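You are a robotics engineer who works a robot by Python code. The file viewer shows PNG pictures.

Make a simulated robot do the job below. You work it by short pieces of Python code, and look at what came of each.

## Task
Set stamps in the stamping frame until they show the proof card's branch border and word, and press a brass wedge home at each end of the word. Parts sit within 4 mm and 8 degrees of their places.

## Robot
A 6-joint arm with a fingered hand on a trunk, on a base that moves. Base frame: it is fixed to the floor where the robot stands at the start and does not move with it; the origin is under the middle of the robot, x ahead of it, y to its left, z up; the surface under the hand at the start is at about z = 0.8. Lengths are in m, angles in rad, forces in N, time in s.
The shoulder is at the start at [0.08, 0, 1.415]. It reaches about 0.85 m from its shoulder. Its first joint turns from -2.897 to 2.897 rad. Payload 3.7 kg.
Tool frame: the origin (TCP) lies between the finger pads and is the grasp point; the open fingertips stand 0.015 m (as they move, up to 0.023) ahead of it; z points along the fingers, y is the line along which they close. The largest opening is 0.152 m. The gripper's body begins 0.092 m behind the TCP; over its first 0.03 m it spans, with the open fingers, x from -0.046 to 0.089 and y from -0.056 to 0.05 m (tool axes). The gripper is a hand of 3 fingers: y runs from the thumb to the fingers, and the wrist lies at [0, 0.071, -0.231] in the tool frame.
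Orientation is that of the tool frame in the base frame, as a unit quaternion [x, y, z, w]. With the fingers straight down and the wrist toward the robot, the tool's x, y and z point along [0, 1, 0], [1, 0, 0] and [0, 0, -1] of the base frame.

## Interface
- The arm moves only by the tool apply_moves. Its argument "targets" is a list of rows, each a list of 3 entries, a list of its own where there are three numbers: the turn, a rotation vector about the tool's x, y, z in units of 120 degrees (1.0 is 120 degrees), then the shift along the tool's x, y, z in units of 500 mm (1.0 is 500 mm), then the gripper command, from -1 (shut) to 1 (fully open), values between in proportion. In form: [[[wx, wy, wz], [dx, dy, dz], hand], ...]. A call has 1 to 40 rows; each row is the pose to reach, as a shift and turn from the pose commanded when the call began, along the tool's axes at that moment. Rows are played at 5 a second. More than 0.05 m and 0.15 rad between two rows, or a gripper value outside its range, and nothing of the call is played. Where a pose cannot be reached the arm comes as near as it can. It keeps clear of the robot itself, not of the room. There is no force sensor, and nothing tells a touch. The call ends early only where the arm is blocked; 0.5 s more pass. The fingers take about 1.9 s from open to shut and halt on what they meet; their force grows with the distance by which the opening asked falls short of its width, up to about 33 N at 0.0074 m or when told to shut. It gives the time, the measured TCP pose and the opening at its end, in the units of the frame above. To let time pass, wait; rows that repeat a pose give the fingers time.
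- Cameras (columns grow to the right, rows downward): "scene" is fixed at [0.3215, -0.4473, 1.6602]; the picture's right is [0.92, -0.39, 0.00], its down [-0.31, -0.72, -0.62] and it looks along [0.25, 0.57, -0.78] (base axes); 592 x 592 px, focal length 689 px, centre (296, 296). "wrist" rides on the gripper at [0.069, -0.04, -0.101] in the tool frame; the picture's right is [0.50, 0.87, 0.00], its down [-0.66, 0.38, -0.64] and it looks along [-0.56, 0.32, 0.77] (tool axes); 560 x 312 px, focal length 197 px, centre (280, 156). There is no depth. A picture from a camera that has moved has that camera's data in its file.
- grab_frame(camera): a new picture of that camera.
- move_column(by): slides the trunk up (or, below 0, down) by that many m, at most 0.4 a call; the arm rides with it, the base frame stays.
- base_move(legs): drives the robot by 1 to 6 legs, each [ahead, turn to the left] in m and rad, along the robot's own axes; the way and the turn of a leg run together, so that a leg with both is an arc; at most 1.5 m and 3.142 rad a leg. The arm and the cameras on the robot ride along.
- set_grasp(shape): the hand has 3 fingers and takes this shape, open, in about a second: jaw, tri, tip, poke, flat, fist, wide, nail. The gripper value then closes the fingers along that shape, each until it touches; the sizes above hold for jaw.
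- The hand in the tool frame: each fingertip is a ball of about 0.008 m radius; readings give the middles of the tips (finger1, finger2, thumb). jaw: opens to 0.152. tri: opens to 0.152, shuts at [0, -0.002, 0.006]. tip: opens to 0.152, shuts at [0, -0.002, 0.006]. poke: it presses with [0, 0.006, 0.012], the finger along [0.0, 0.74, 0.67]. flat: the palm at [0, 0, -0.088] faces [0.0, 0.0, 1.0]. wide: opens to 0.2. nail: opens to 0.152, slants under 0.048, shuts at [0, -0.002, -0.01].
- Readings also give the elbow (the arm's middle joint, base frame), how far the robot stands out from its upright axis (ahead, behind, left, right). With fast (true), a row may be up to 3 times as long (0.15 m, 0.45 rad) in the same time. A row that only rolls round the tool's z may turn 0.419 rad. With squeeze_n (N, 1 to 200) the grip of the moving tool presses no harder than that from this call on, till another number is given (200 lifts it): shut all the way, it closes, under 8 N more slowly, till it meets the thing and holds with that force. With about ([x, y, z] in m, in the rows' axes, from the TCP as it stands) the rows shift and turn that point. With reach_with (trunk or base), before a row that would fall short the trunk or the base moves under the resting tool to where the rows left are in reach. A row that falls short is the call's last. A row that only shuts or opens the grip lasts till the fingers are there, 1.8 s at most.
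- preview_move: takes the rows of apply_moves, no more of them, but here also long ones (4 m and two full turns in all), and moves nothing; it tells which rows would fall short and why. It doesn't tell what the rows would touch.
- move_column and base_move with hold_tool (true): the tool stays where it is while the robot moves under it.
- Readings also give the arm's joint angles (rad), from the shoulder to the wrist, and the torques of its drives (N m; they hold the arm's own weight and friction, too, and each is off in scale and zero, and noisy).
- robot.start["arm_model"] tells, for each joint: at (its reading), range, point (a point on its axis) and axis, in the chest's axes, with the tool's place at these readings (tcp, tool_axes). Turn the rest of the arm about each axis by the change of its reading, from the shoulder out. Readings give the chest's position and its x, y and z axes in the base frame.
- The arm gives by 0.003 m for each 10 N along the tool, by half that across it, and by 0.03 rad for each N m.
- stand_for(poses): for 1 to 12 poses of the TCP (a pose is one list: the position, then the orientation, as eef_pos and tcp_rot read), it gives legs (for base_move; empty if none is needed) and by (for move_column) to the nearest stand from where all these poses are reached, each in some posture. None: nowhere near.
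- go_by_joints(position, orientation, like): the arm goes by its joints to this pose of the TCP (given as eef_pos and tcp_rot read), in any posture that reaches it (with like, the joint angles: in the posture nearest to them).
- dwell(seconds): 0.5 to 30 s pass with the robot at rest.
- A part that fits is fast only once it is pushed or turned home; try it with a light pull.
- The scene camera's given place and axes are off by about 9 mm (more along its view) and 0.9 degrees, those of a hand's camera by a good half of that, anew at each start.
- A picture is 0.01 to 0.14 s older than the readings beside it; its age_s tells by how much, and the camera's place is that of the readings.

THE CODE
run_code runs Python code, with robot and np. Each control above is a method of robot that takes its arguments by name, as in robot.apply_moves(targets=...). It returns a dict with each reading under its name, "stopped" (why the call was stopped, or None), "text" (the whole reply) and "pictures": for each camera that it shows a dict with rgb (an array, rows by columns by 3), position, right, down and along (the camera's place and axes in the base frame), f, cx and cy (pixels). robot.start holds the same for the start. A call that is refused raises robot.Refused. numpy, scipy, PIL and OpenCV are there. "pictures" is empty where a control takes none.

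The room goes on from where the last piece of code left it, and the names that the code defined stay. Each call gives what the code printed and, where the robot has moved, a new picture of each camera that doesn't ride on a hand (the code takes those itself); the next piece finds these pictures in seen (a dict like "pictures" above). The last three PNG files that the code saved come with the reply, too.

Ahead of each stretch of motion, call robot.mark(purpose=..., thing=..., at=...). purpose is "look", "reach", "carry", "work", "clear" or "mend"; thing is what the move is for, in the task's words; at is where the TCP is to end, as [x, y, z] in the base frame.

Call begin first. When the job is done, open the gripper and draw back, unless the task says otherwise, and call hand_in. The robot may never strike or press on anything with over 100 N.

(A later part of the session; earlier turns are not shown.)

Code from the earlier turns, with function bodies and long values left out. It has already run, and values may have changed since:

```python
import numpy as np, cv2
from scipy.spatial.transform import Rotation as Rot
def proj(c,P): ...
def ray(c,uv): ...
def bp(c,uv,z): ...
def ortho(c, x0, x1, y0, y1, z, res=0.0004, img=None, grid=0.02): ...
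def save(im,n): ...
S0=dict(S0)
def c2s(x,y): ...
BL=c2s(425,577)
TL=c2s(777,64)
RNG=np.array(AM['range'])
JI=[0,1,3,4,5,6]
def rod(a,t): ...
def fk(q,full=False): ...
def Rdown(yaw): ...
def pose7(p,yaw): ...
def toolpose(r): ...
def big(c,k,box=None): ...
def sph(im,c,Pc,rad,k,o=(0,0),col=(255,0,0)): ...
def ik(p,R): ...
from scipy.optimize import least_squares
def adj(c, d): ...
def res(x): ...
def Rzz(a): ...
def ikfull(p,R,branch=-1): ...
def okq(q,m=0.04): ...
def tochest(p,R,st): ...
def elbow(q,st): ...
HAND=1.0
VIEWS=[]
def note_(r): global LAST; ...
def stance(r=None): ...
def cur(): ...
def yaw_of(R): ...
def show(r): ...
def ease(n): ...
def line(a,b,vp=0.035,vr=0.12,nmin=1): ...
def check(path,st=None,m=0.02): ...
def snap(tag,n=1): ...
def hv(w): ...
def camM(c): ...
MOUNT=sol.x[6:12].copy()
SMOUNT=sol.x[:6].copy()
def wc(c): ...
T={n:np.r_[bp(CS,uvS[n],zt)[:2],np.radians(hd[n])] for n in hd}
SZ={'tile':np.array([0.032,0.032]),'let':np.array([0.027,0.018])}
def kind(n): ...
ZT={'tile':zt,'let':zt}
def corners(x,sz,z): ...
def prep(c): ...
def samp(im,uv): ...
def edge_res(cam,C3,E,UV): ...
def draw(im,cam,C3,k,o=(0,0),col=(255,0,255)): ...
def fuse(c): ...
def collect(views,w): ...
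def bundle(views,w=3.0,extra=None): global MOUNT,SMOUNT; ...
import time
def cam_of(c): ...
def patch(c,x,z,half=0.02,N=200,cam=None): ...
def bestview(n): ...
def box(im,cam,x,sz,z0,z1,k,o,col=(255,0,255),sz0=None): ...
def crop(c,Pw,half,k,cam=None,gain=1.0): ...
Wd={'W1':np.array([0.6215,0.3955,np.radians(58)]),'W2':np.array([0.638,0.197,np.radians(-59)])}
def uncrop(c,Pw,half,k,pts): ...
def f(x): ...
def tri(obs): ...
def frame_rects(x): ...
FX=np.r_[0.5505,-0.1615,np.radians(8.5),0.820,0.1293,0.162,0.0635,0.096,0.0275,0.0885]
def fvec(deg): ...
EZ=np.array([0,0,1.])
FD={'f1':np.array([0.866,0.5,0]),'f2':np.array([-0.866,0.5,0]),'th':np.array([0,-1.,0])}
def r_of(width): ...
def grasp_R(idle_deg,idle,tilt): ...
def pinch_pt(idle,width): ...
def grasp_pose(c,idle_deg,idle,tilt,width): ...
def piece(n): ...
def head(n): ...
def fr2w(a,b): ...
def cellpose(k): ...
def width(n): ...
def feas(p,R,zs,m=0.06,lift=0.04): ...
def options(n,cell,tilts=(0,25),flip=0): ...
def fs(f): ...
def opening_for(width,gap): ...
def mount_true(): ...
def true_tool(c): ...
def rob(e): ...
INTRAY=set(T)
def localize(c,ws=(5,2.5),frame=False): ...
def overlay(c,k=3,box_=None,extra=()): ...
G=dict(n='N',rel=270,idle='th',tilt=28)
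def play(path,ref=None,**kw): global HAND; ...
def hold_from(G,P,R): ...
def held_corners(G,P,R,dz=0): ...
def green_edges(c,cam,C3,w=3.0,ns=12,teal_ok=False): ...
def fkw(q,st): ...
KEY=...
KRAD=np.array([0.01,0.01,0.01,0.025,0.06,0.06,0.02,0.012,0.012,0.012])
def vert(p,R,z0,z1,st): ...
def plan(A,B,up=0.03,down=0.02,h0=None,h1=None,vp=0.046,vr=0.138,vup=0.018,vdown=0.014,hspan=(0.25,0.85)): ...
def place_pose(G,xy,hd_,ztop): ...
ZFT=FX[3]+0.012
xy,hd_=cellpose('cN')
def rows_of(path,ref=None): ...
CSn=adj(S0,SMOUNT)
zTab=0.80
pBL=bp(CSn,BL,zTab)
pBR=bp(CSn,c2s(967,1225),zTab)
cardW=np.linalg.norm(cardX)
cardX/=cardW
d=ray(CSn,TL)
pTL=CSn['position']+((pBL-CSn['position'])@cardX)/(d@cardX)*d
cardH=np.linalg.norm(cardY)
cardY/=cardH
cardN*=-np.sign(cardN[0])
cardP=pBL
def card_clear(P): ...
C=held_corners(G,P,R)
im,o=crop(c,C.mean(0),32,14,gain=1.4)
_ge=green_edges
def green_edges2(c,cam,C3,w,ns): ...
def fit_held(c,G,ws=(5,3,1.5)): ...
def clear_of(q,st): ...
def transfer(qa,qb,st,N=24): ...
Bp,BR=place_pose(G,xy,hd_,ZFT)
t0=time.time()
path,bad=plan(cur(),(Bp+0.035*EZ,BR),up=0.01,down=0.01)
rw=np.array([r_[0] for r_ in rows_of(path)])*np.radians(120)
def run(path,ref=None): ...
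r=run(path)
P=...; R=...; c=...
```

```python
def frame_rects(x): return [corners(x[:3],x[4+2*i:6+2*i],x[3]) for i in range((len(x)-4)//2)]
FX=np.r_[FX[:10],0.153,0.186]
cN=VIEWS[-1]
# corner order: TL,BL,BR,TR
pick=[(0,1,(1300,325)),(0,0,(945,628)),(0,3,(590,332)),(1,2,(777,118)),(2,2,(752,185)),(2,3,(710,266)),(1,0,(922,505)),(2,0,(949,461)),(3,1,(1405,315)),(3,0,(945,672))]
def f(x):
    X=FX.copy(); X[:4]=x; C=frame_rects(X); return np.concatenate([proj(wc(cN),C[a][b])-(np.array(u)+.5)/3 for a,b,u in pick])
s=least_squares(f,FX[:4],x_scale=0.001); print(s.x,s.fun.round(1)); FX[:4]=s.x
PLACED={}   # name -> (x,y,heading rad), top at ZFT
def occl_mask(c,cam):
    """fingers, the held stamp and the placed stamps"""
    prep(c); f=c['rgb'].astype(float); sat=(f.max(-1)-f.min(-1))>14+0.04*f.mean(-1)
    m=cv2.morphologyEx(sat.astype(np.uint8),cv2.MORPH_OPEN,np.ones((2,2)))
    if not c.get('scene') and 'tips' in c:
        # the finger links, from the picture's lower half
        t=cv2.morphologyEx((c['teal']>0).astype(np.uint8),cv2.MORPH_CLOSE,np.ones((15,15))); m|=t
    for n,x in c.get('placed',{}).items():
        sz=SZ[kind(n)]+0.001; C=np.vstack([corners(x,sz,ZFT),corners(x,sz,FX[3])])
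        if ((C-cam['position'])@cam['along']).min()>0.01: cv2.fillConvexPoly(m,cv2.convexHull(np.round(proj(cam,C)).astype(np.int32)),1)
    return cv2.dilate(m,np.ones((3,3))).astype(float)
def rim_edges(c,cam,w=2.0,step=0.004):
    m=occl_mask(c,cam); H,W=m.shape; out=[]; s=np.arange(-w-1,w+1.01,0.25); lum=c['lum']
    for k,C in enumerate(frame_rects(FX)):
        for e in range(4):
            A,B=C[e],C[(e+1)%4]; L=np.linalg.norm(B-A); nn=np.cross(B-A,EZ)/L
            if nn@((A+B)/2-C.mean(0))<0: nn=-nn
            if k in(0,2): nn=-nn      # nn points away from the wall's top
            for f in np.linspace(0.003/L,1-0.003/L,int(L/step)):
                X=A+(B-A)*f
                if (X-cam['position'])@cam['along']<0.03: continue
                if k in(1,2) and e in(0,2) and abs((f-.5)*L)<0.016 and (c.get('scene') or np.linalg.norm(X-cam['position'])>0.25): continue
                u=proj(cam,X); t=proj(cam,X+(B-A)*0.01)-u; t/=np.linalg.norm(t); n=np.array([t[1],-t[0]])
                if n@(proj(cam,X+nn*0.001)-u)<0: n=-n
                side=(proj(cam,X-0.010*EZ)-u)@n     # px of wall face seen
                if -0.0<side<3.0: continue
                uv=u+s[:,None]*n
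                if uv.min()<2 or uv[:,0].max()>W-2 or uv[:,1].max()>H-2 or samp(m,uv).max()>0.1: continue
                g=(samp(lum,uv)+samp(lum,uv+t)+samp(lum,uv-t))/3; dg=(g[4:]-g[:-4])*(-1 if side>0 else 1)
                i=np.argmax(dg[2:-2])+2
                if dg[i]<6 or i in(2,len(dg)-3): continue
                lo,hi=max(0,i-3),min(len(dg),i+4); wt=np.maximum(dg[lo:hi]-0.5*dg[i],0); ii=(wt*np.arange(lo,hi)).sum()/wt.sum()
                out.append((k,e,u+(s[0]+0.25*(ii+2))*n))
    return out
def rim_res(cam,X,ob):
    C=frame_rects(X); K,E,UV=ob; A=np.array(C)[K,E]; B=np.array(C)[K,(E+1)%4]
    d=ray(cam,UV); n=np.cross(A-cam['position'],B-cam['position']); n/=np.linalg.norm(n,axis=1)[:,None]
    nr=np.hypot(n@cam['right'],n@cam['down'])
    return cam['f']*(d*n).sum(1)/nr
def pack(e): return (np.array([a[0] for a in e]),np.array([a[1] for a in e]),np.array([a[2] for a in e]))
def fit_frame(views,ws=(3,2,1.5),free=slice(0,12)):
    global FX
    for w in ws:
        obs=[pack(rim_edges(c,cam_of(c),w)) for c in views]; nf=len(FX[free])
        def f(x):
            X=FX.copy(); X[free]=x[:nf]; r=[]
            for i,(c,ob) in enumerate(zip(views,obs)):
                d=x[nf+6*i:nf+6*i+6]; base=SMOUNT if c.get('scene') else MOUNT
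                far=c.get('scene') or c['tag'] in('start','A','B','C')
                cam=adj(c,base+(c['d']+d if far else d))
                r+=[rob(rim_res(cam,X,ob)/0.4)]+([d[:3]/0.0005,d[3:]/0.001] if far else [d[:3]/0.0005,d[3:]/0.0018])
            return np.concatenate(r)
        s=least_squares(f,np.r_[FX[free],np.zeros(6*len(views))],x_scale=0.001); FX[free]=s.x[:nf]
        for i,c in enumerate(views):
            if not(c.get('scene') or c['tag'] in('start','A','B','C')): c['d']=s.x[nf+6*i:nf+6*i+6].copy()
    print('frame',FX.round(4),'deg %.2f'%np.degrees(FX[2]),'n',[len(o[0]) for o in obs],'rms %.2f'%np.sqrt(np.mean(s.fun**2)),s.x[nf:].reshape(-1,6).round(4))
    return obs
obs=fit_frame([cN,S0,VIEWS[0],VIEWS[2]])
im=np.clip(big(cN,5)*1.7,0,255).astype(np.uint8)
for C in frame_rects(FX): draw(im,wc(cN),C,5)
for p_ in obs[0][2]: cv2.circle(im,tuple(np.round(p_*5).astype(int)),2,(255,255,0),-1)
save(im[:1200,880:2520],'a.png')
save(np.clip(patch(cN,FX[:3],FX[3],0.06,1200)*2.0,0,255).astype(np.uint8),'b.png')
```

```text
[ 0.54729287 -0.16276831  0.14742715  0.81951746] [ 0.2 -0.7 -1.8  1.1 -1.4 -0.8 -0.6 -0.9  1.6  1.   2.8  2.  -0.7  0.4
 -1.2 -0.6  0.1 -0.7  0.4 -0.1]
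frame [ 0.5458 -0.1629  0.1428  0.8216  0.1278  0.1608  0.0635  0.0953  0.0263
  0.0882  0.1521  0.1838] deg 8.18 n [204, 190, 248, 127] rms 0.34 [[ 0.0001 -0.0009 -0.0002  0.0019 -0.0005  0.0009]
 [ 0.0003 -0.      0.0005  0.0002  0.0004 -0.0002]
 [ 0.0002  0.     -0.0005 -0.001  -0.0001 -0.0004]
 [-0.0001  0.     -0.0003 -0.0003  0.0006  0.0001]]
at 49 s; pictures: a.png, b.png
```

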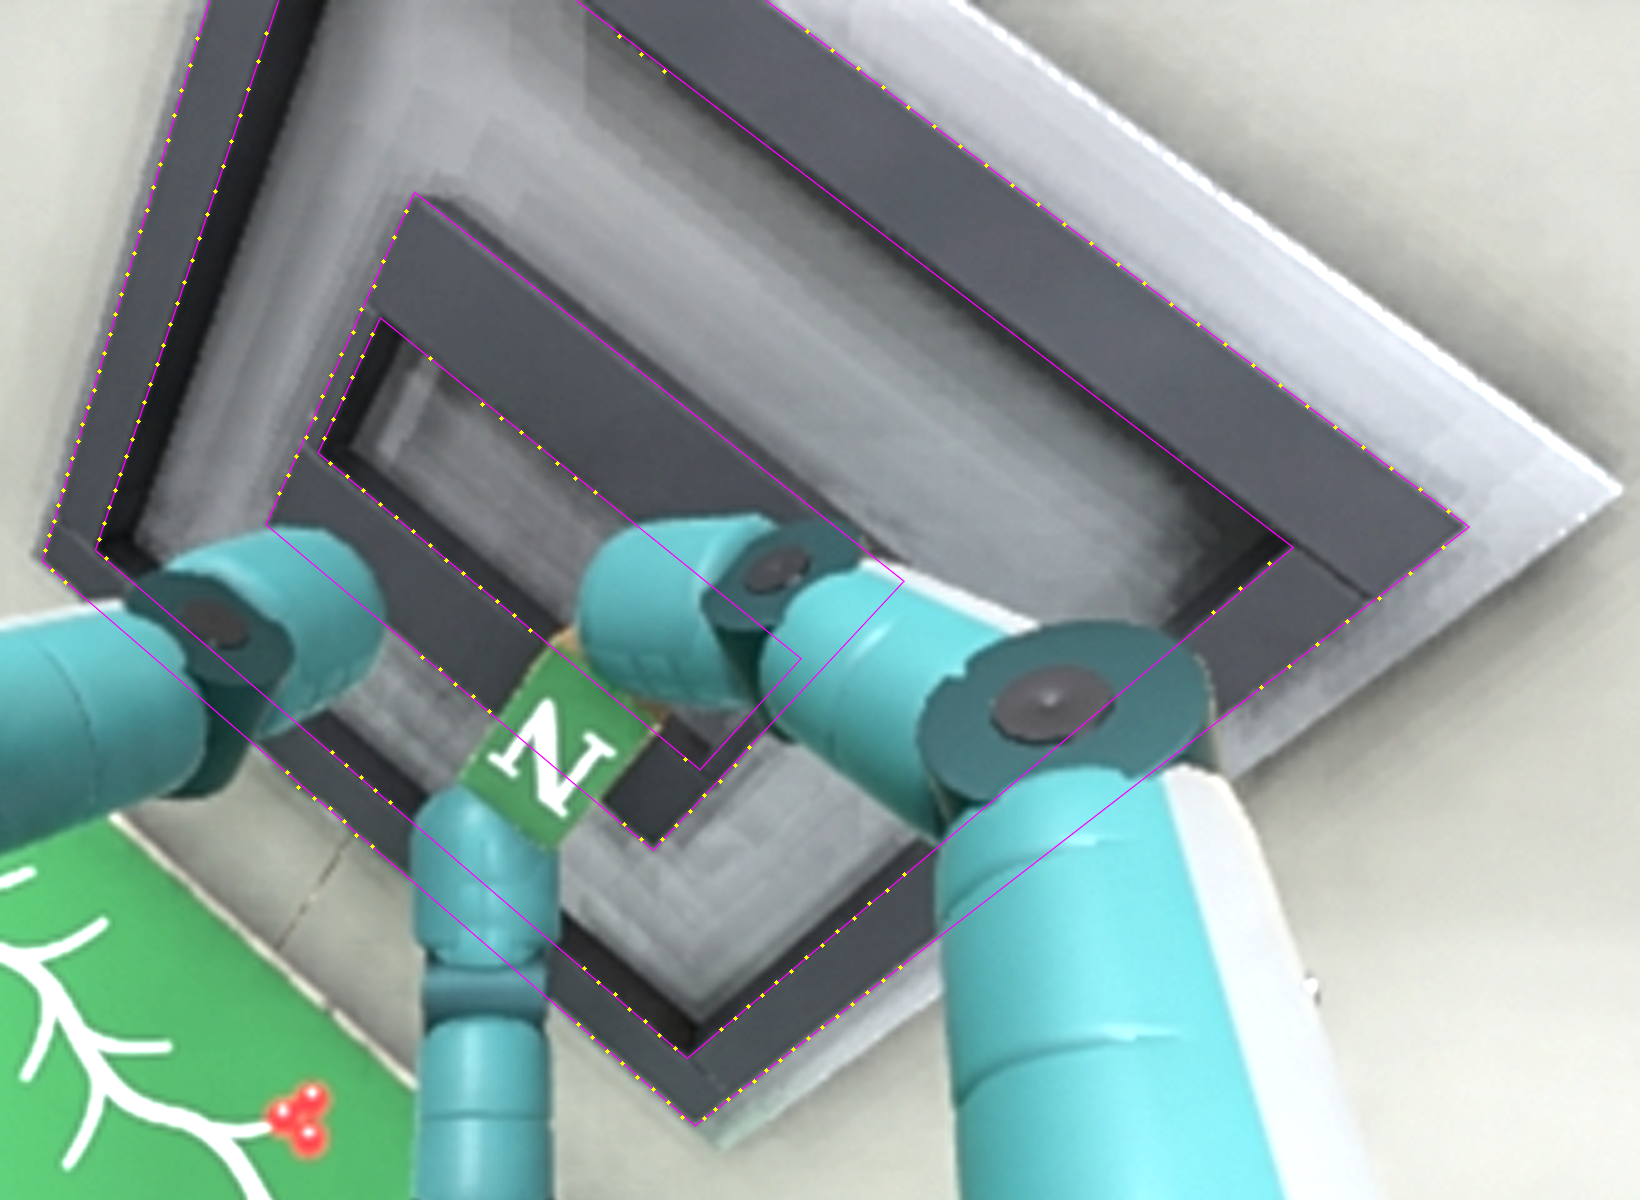

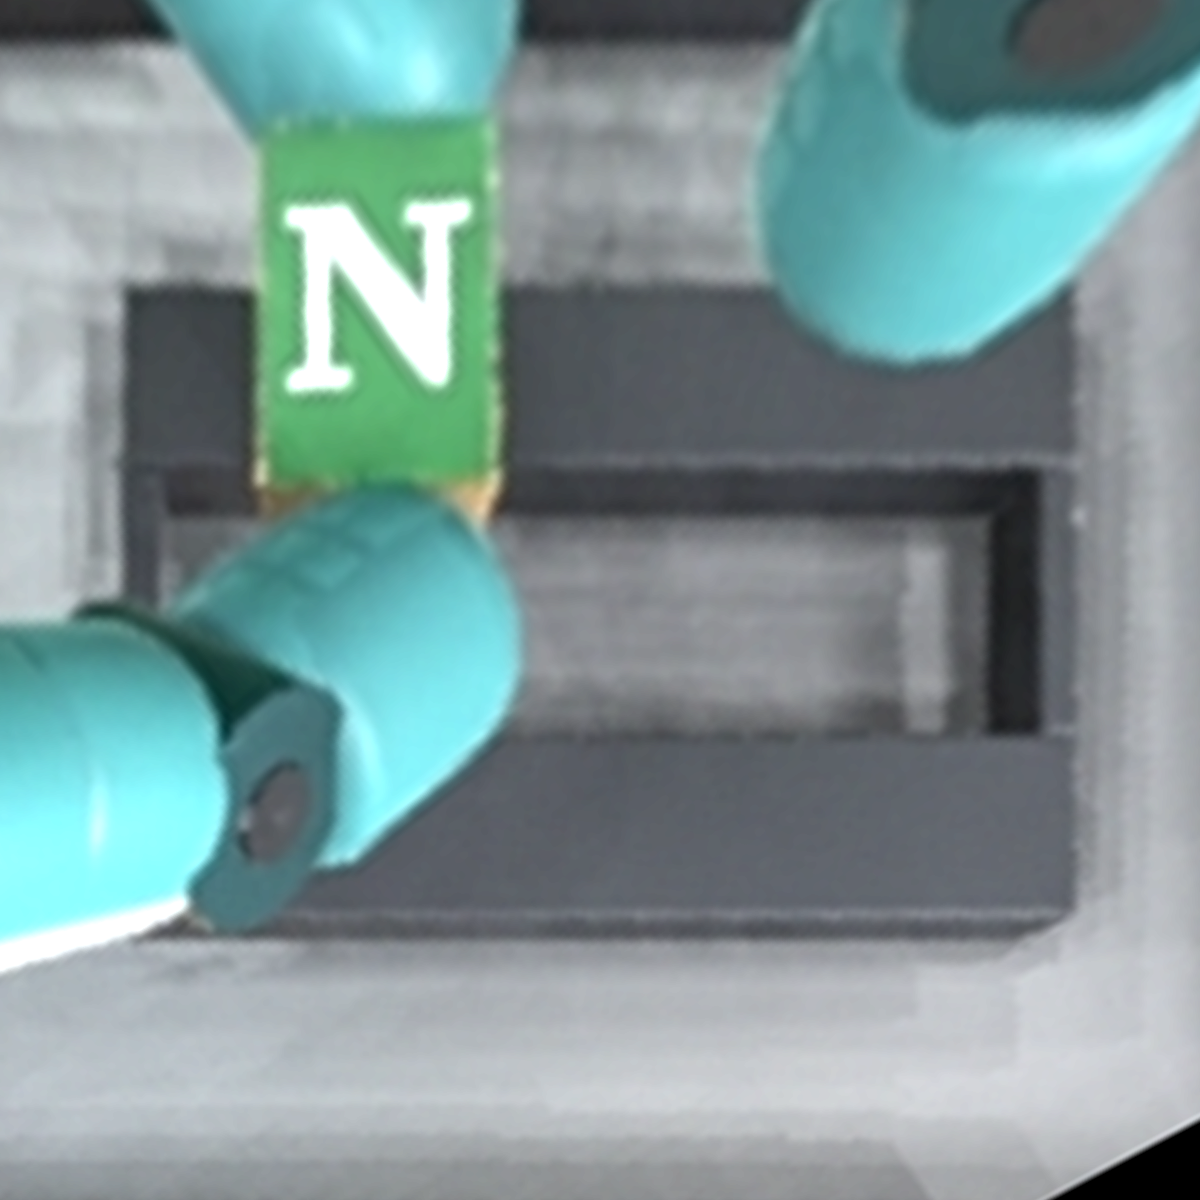

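```python
cam=wc(cN); u=fvec(np.degrees(FX[2])); v=np.cross(EZ,u); rel=cam['position']-np.r_[FX[:2],FX[3]]
cu,cv_,cz=rel@u,rel@v,rel[2]; print('cam in frame',cu,cv_,cz)
# far wall of the slot: top at row 468, foot at row 516 ; right wall: top col 1040, foot col 990
a0,a1=(600-468)*1e-4,(600-516)*1e-4; print('h',cz*((a0-cu)/(a1-cu)-1))
b0,b1=(600-1040)*1e-4,(600-990)*1e-4; print('h',cz*((b0-cv_)/(b1-cv_)-1))
ims=[]
for c,n,h in((VIEWS[4],'F2',50),(VIEWS[5],'C4',30),(VIEWS[5],'O',25),(VIEWS[7],'P4',35),(VIEWS[4],'B4',40),(VIEWS[4],'L',25)):
    k=250/h; im,o=crop(c,np.r_[T[n][:2],0.817],h,k,gain=2.0)
    draw(im,wc(c),corners(T[n],SZ[kind(n)],ZT['tile']-0.020),k,o,(0,255,255)); ims.append(im[:499,:499])
save(np.vstack([np.hstack(ims[:3]),np.hstack(ims[3:])]),'a.png')
sc=seen['scene']; save(np.clip(big(sc,16,(345,450,415,520))*1.4,0,255).astype(np.uint8),'b.png')
```

```text
cam in frame -0.0646887513448562 0.03446676794582393 0.15394203642302173
h 0.010109924731700953
h 0.010476984405829745
at 49 s; pictures: a.png, b.png
```

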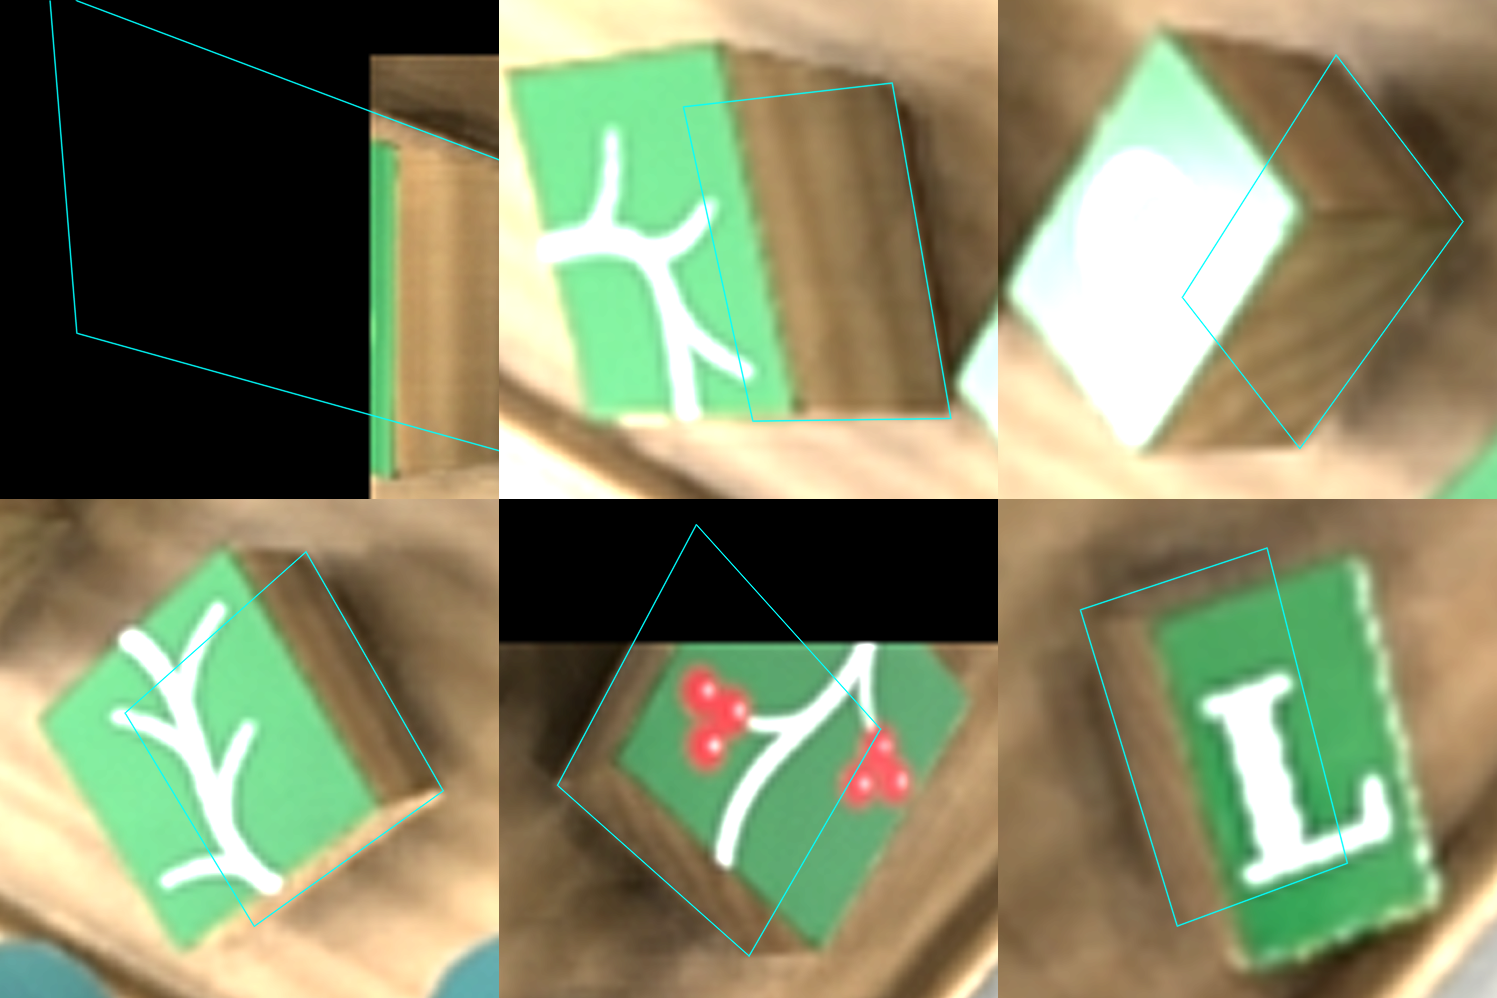

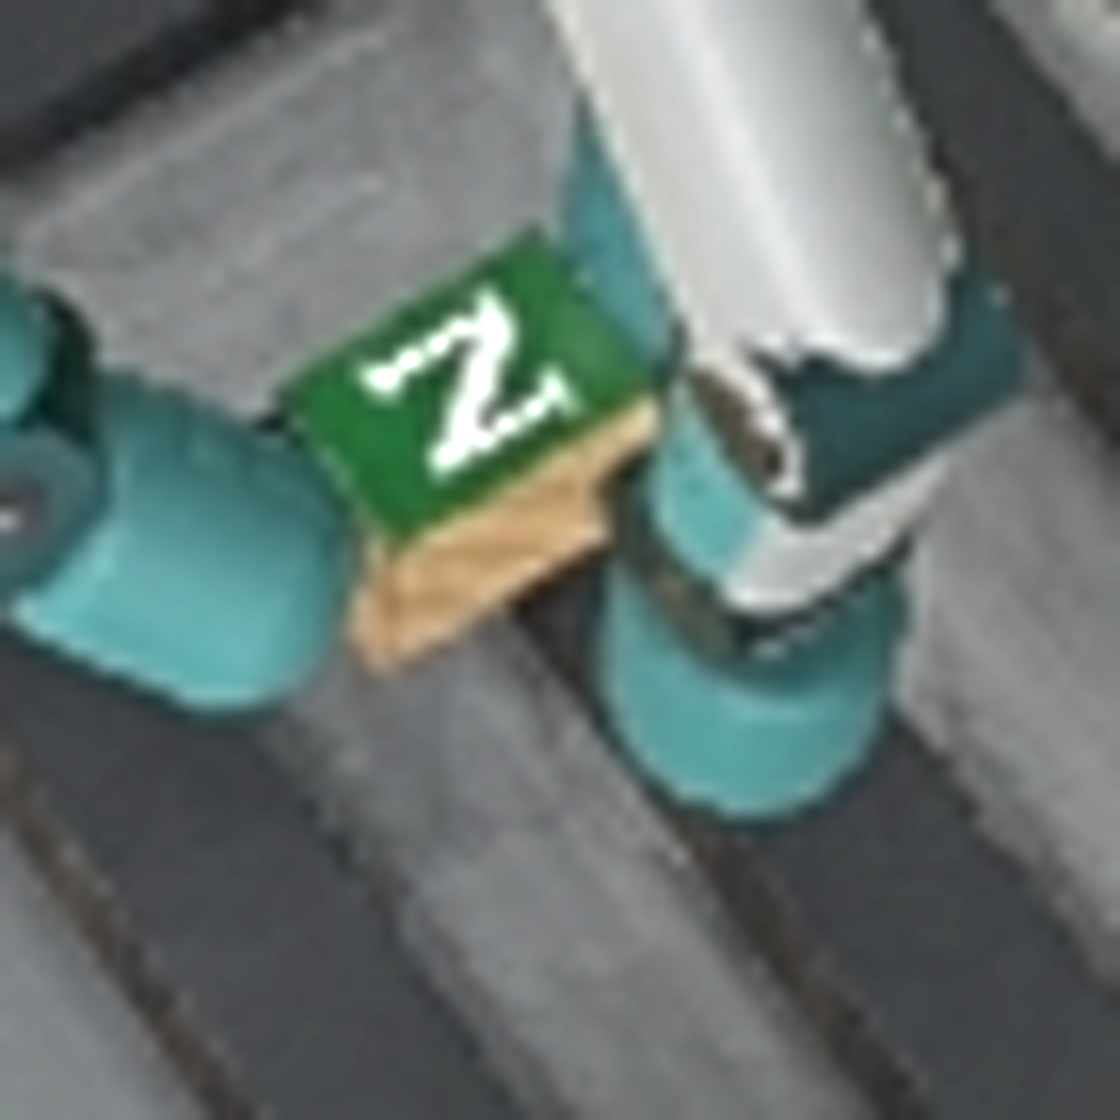

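```python
LP=0.0172; PIT=0.0322
CELL={'TL':(1.5,2,0),'T1':(1.5,1,-90),'T2':(1.5,0,-90),'T3':(1.5,-1,-90),'TR':(1.5,-2,-90),'R1':(.5,-2,180),'R2':(-.5,-2,180),'BR':(-1.5,-2,180),'D3':(-1.5,-1,90),'D2':(-1.5,0,90),'D1':(-1.5,1,90),'BL':(-1.5,2,90),'L2':(-.5,2,0),'L1':(.5,2,0)}
CELL={k:(a*0.0320,b*0.0321,h) for k,(a,b,h) in CELL.items()}
CELL.update({'cN':(0,1.5*LP,0),'cO':(0,.5*LP,0),'cE':(0,-.5*LP,0),'cL':(0,-1.5*LP,0),'wL':(0,0.0393,0),'wR':(0,-0.0393,0)})
ZFT=FX[3]+0.013
def w2fr(p):
    th=np.degrees(FX[2]); d=np.asarray(p)[:2]-FX[:2]; return np.array([d@fvec(th)[:2],d@fvec(th+90)[:2]])
def held_state(G,P,R,cell):
    p_,R_=G['H']; pw=P+R@p_; Rw=R@R_; a,b,h=CELL[cell]
    dh=(np.degrees(np.arctan2(Rw[1,0],Rw[0,0])-FX[2])-h+180)%360-180
    print('stamp vs cell: top mm',((w2fr(pw)-[a,b])*1e3).round(2),'foot mm',((w2fr(pw-0.021*Rw[:,2])-[a,b])*1e3).round(2),'ztop %.4f'%pw[2],'turn %.2f'%dh,'lean %.2f'%np.degrees(np.arccos(min(1,Rw[2,2]))))
P,R=true_tool(cN); held_state(G,P,R,'cN')
xy,hd_=cellpose('cN'); Bp,BR=place_pose(G,xy,hd_,FX[3]+0.027)
r=play(line((P,R,HAND),(Bp,BR,HAND),vp=0.008),ref=(P,R))
c=fuse(snap('N at slot',3)); c['gone']={'N'}; c['d']=np.zeros(6); G['H']=fit_held(c,G)
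obs=fit_frame([c,cN,S0,VIEWS[0],VIEWS[2]],ws=(3,2,1.5))
P,R=true_tool(c); held_state(G,P,R,'cN')
save(np.clip(overlay(c,5,(170,0,480,230),extra=[held_corners(G,P,R),held_corners(G,P,R,-0.02)])*1.5,0,255).astype(np.uint8),'a.png')
```

```text
stamp vs cell: top mm [ 2.3  -0.05] foot mm [ 2.11 -0.37] ztop 0.8667 turn 0.83 lean 1.00
t 50.4 stopped None pos [ 0.5432 -0.1442  0.8549] yaw 97.24 z [ 0.073 -0.458 -0.886] w 0.0292 tips [[0.02, 0.0106, 0.0064], [-0.0193, 0.0127, 0.0062], [-0.0004, -0.0223, 0.0055]] q [0.583, 0.375, 0.0, 1.702, -0.946, -1.328, -2.255] chest [0.0705, 0.1736, 1.2365]
held: edges [20  1 22 15] shift mm [-0.25  0.23  0.24] turn deg [-0.2  -0.14  1.06] rms 0.72
frame [ 0.5458 -0.1625  0.1428  0.8217  0.1278  0.1608  0.0637  0.0952  0.0264
  0.0882  0.152   0.1839] deg 8.18 n [203, 203, 188, 246, 127] rms 0.38 [[-0.0004 -0.0006 -0.0001  0.0001  0.0004  0.0004]
 [ 0.0002 -0.0005 -0.0002  0.0021 -0.0003  0.001 ]
 [ 0.0003 -0.0001  0.0006  0.0006  0.0003 -0.0001]
 [ 0.0002 -0.0001 -0.0005 -0.0009  0.     -0.0004]
 [-0.0002  0.     -0.0002 -0.0003  0.0004  0.0001]]
stamp vs cell: top mm [-0.13  0.33] foot mm [-0.05  0.27] ztop 0.8490 turn 0.86 lean 0.28
at 50 s; pictures: scene, a.png
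```

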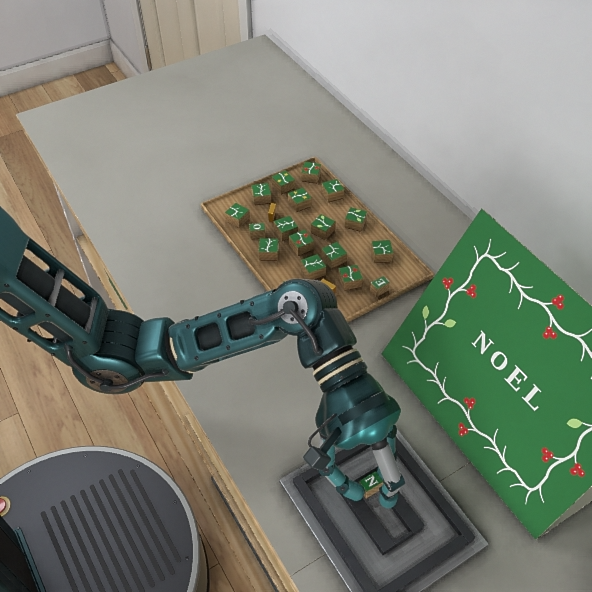

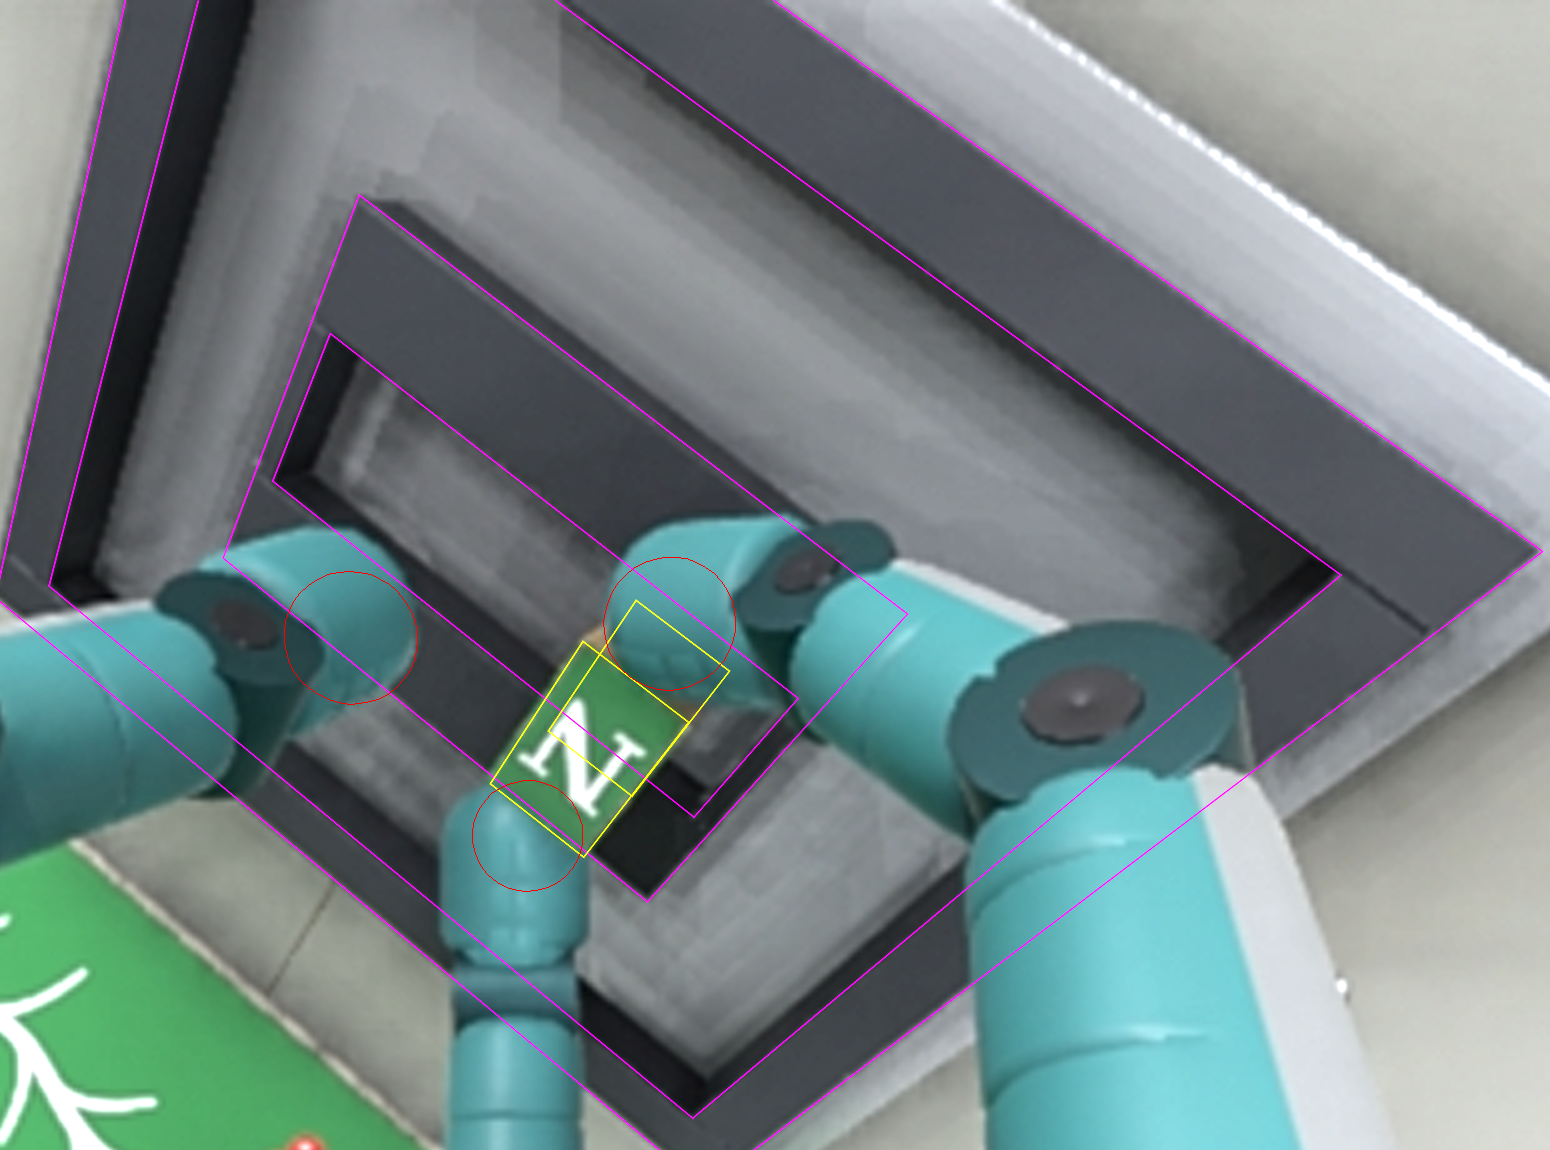

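```python
def loc_frame(c,ws=(4,2.5,1.5)):
    c['gone']=set(T)-INTRAY; c['placed']=dict(PLACED); c.setdefault('d',np.zeros(6))
    for w in ws:
        cam=wc(c); ob=pack(rim_edges(c,cam,w)); go=[]
        for n,x in PLACED.items():
            if n[0]=='W': continue
            C=corners(x,SZ[kind(n)],ZFT); e=green_edges(c,cam,C,min(w,2.0))
            if len(e)>=4: go.append((C,np.array([a for a,_ in e]),np.array([b for _,b in e])))
        def f(d):
            cam=adj(c,MOUNT+d)
            return np.concatenate([rob(rim_res(cam,FX,ob)/0.4),d[:3]/0.0005,d[3:]/0.0018]+[0.5*rob(edge_res(cam,C,E,UV)/0.5) for C,E,UV in go])
        s=least_squares(f,c['d'],x_scale=0.001); c['d']=s.x
    print('frame loc n',len(ob[0]),len(s.fun),'rms %.2f'%np.sqrt(np.mean(s.fun**2)),'d',c['d'].round(4))
    return true_tool(c)
xy,hd_=cellpose('cN'); Bp,BR=place_pose(G,xy,hd_+0.3,FX[3]+0.014)
A1=(Bp+0.0115*EZ,BR,HAND)
r=play([A1]+line(A1,(Bp,BR,HAND),vp=0.004),ref=(P,R)); print(r['joint torques'])
c=fuse(snap('N in slot',3)); G['H']=fit_held(c,G); P,R=loc_frame(c); held_state(G,P,R,'cN')
im,o=crop(c,held_corners(G,P,R).mean(0),60,9,gain=1.7); save(im,'a.png')
```

```text
t 51.7 stopped None pos [ 0.5424 -0.1453  0.844 ] yaw 96.89 z [ 0.069 -0.459 -0.886] w 0.0296 tips [[0.0205, 0.0124, 0.0061], [-0.0193, 0.0127, 0.0062], [-0.0004, -0.0223, 0.0055]] q [0.583, 0.365, 0.0, 1.665, -0.96, -1.306, -2.213] chest [0.0705, 0.1736, 1.2365]
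[-0.09, 11.1, -0.74, 5.06, -0.69, 0.55, -0.23]
held: edges [22  1 22 15] shift mm [-0.01  0.24  0.34] turn deg [-0.39  0.31 -0.2 ] rms 0.70
frame loc n 207 213 rms 0.39 d [-0.0007 -0.0008  0.0011  0.001   0.0003  0.0019]
stamp vs cell: top mm [-0.53 -0.63] foot mm [-0.57 -0.82] ztop 0.8366 turn 0.22 lean 0.53
at 52 s; pictures: scene, a.png
```

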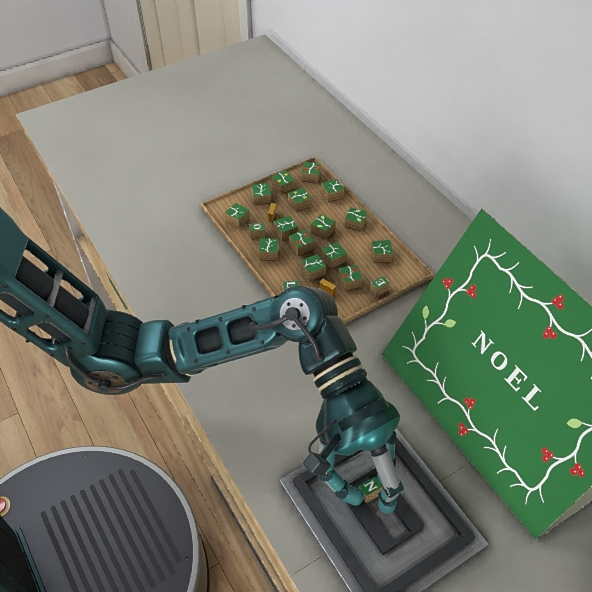

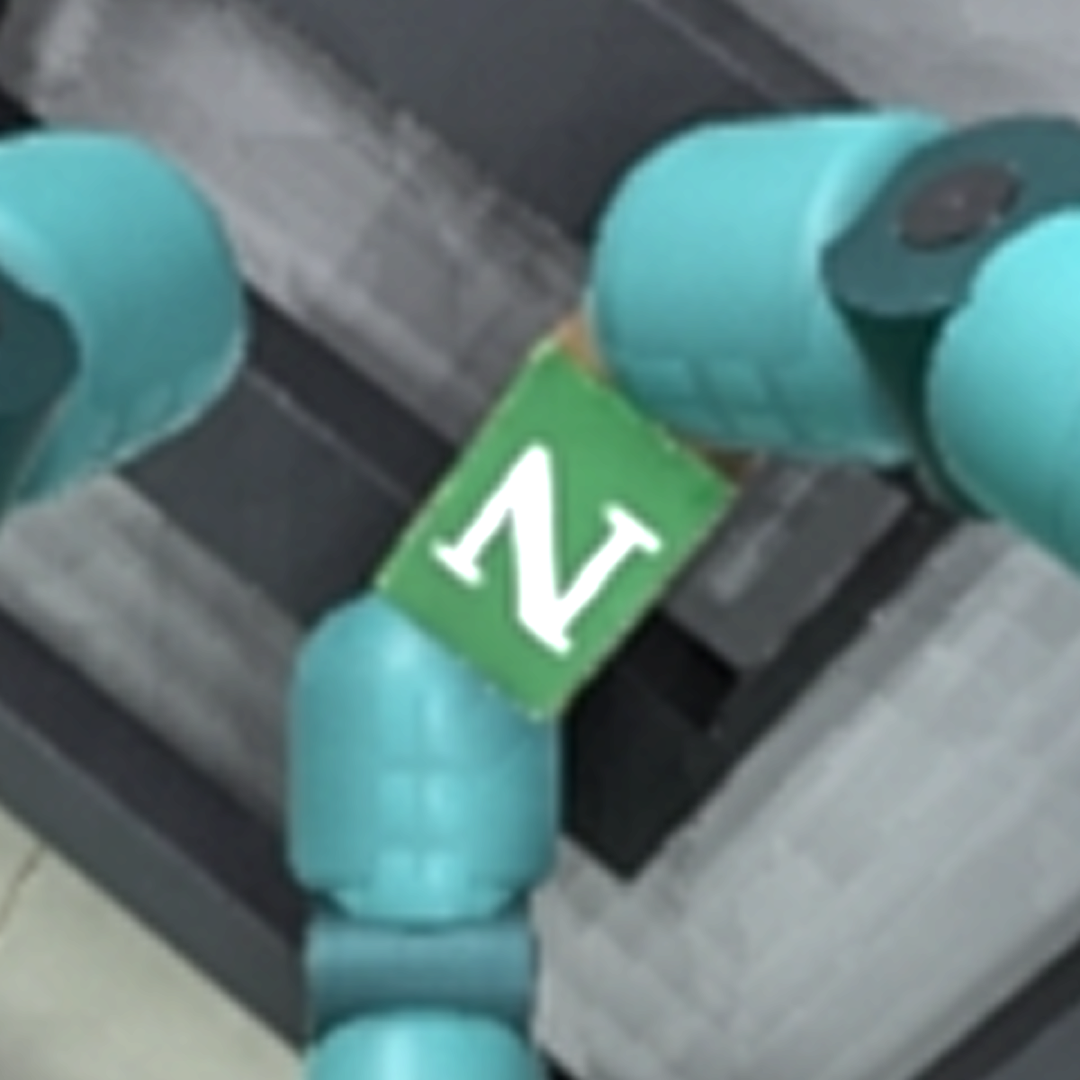

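```python
robot.mark(purpose='clear',thing='stamp N',at=list(map(float,P+0.03*EZ)))
pN=P+0.0006*fvec(np.degrees(FX[2])+90)+0.0003*fvec(np.degrees(FX[2]))-0.0007*EZ; ho=hv(opening_for(0.026,0.004))
path=[(pN,R,HAND),(pN,R,ho),(pN,R,ho)]+line((pN,R,ho),(pN+0.035*EZ,R,ho),vp=0.016)
r=play(path,ref=(P,R))
c=fuse(snap('N set',3)); P,R=loc_frame(c)
def fit_placed(views,n,x0,freez=False,ws=(4,2,1.5)):
    x=np.r_[x0,ZFT]
    for w in ws:
        obs=[]
        for c in views:
            e=green_edges(c,cam_of(c),corners(x,SZ[kind(n)],x[3]),w,20)
            if len(e): obs.append((cam_of(c),np.array([a for a,_ in e]),np.array([b for _,b in e])))
        if not obs: print(n,'not seen'); return x
        def f(y): return np.concatenate([rob(edge_res(cam,corners(y,SZ[kind(n)],y[3]),E,UV)/0.3) for cam,E,UV in obs]+[(y[:2]-x0[:2])/0.003,[(y[2]-x0[2])/0.1,(y[3]-ZFT)/(0.003 if freez else 0.00002)]])
        s=least_squares(f,x,x_scale=0.001); x=s.x
    print(n,'at frame mm',(w2fr(x)*1e3).round(2),'turn %.2f'%((np.degrees(x[2]-FX[2])+45)%90-45),'z %.4f'%x[3],'edges',[np.bincount(o[1],minlength=4).tolist() for o in obs],'rms %.2f'%np.sqrt(np.mean(s.fun**2)))
    return x
sc=dict(seen['scene'],scene=True) if False else dict(robot.grab_frame(camera='scene')['pictures']['scene'],scene=True)
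x0=np.r_[cellpose('cN')[0],FX[2]]
fit_placed([c],'N',x0,True); x=fit_placed([c,sc],'N',x0,True)
save(np.clip(overlay(c,5,(170,0,480,230),extra=[corners(x,SZ['let'],x[3])])*1.5,0,255).astype(np.uint8),'a.png')
# finger joints in the tool frame, from the caps seen in the wrist picture
mp,mr=mount_true(); camT=dict(position=mp,right=mr[:,0],down=mr[:,1],along=mr[:,2],f=c['f'],cx=280,cy=156)
for nm,fd,sg,pts in(('f1',FD['f1'],1,[(995,342),(1160,422)]),('th',FD['th'],1,[(657,373),(420,418)])):
    nrm=np.cross(fd,[0,0,1.]); nrm*=np.sign(nrm@mp)
    for off in (0.008,0.010):
        o_=[]
        for u_ in pts:
            d=ray(camT,np.array(u_)/3); X=mp+d*(off-mp@nrm)/(d@nrm); o_.append((round(X@fd,4),round(X[2],4)))
        print(nm,off,o_)
```

```text
t 53.7 stopped None pos [ 0.5436 -0.1445  0.8767] yaw 96.89 z [ 0.069 -0.459 -0.886] w 0.042 tips [[0.0263, 0.015, 0.0062], [-0.0265, 0.0146, 0.006], [0.0003, -0.029, 0.0062]] q [0.579, 0.405, 0.0, 1.738, -0.941, -1.375, -2.304] chest [0.0706, 0.1734, 1.2365]
frame loc n 205 211 rms 0.39 d [ 0.0001 -0.0003  0.0008  0.0011 -0.0002  0.001 ]
N at frame mm [-2.45 25.23] turn -0.11 z 0.8370 edges [[7, 0, 10, 13]] rms 0.37
N at frame mm [-1.42 24.98] turn 0.15 z 0.8350 edges [[7, 0, 11, 13], [3, 4, 5, 8]] rms 0.57
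f1 0.008 [(np.float64(0.0401), np.float64(-0.0081)), (np.float64(0.0536), np.float64(-0.0407))]
f1 0.01 [(np.float64(0.0401), np.float64(-0.0114)), (np.float64(0.0532), np.float64(-0.0427))]
th 0.008 [(np.float64(0.0342), np.float64(-0.0127)), (np.float64(0.0561), np.float64(-0.0408))]
th 0.01 [(np.float64(0.0342), np.float64(-0.0155)), (np.float64(0.0554), np.float64(-0.0427))]
at 54 s; pictures: scene, a.png
```

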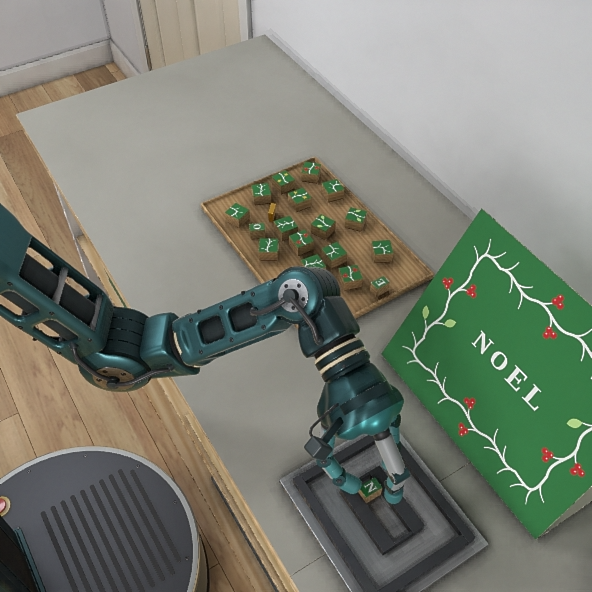

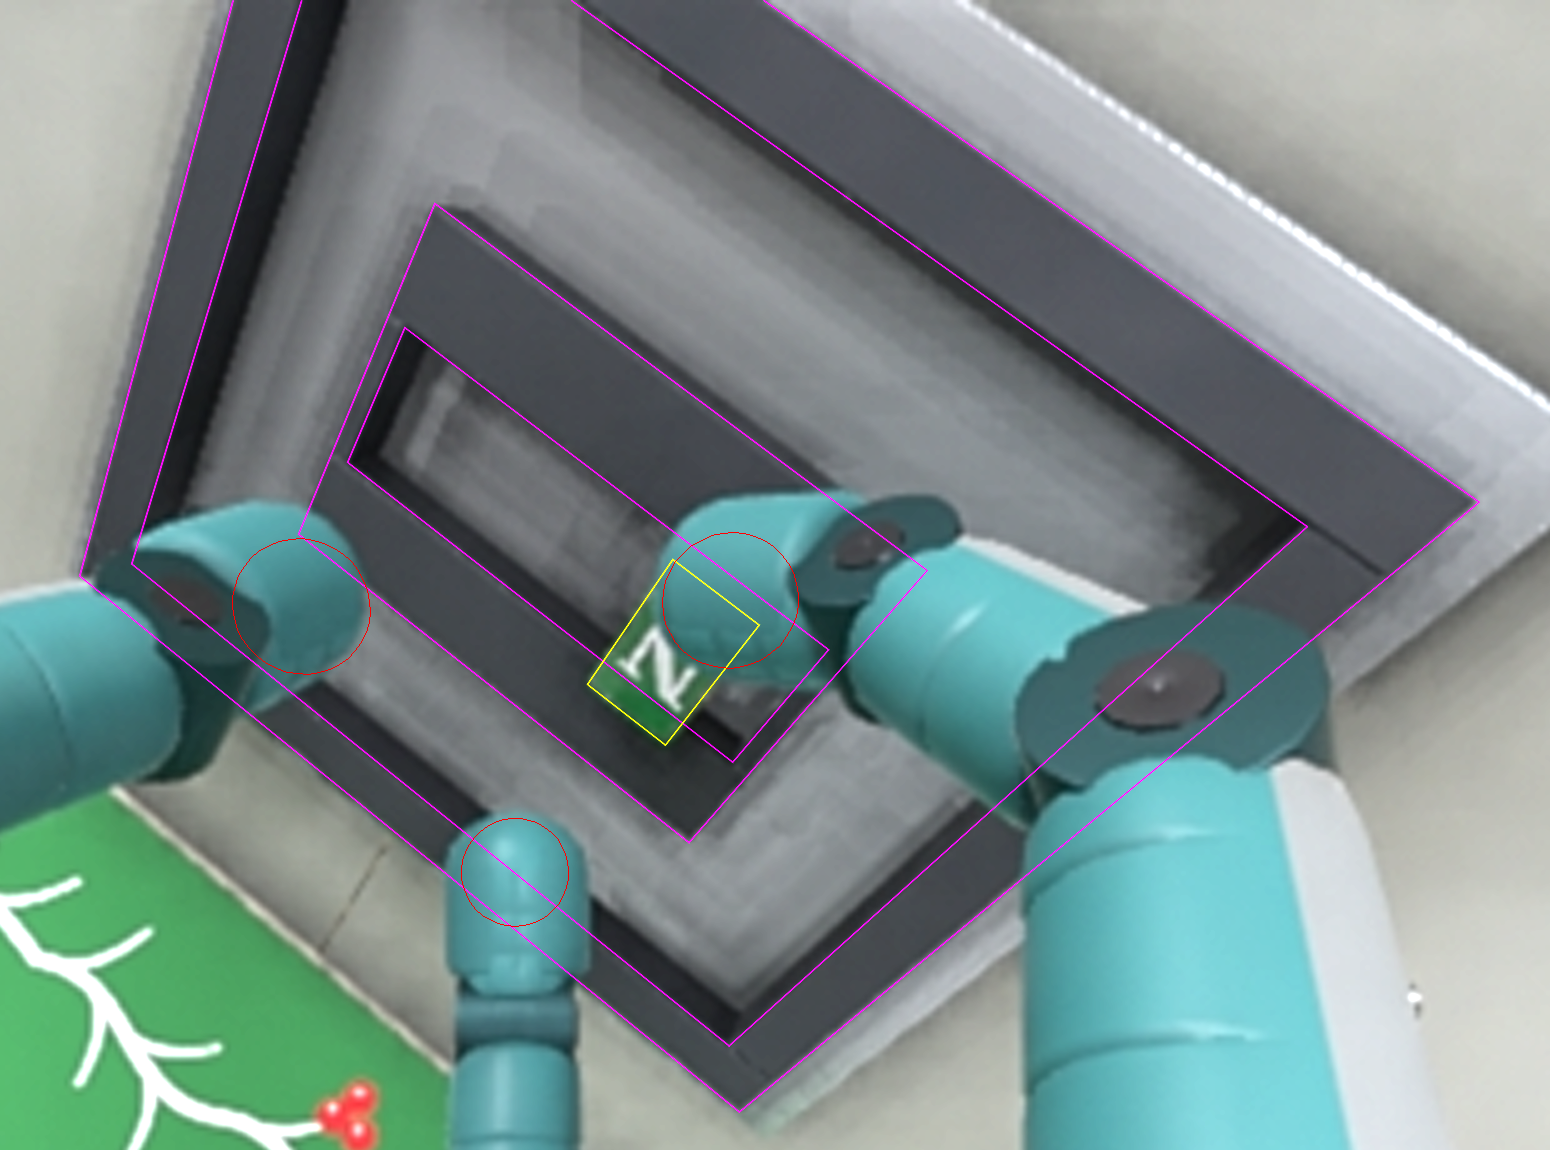

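```python
for nm,fd,pts in(('f1',FD['f1'],[(1032,327),(1207,413),(1298,228),(1377,398)]),('th',FD['th'],[(624,360),(372,412),(300,226),(205,396)])):
    nrm=np.cross(fd,[0,0,1.]); nrm*=np.sign(nrm@mp); o_=[]
    for u_ in pts:
        d=ray(camT,np.array(u_)/3); X=mp+d*(0.009-mp@nrm)/(d@nrm); o_.append((float(round(X@fd,4)),float(round(X[2],4))))
    print(nm,o_)
ZFT=0.8332
x=fit_placed([c,sc],'N',x0); PLACED['N']=x[:3].copy()
# wedges again in the present gauge, with the close view
c5=VIEWS[5]; im,o=crop(c5,np.r_[Wd['W2'][:2],0.825],50,10,gain=1.6); draw(im,wc(c5),corners(Wd['W2'],[0.0257,0.0089],ZT['tile']-0.001),10,o); save(im,'a.png')
```

```text
f1 [(0.0462, -0.0105), (0.0579, -0.0431), (0.0812, -0.017), (0.0705, -0.0497)]
th [(0.0395, -0.0145), (0.0598, -0.0434), (0.0825, -0.0165), (0.0713, -0.0489)]
N at frame mm [-0.47 24.81] turn -0.11 z 0.8332 edges [[7, 0, 10, 13], [5, 5, 5, 8]] rms 0.64
at 54 s; pictures: a.png
```

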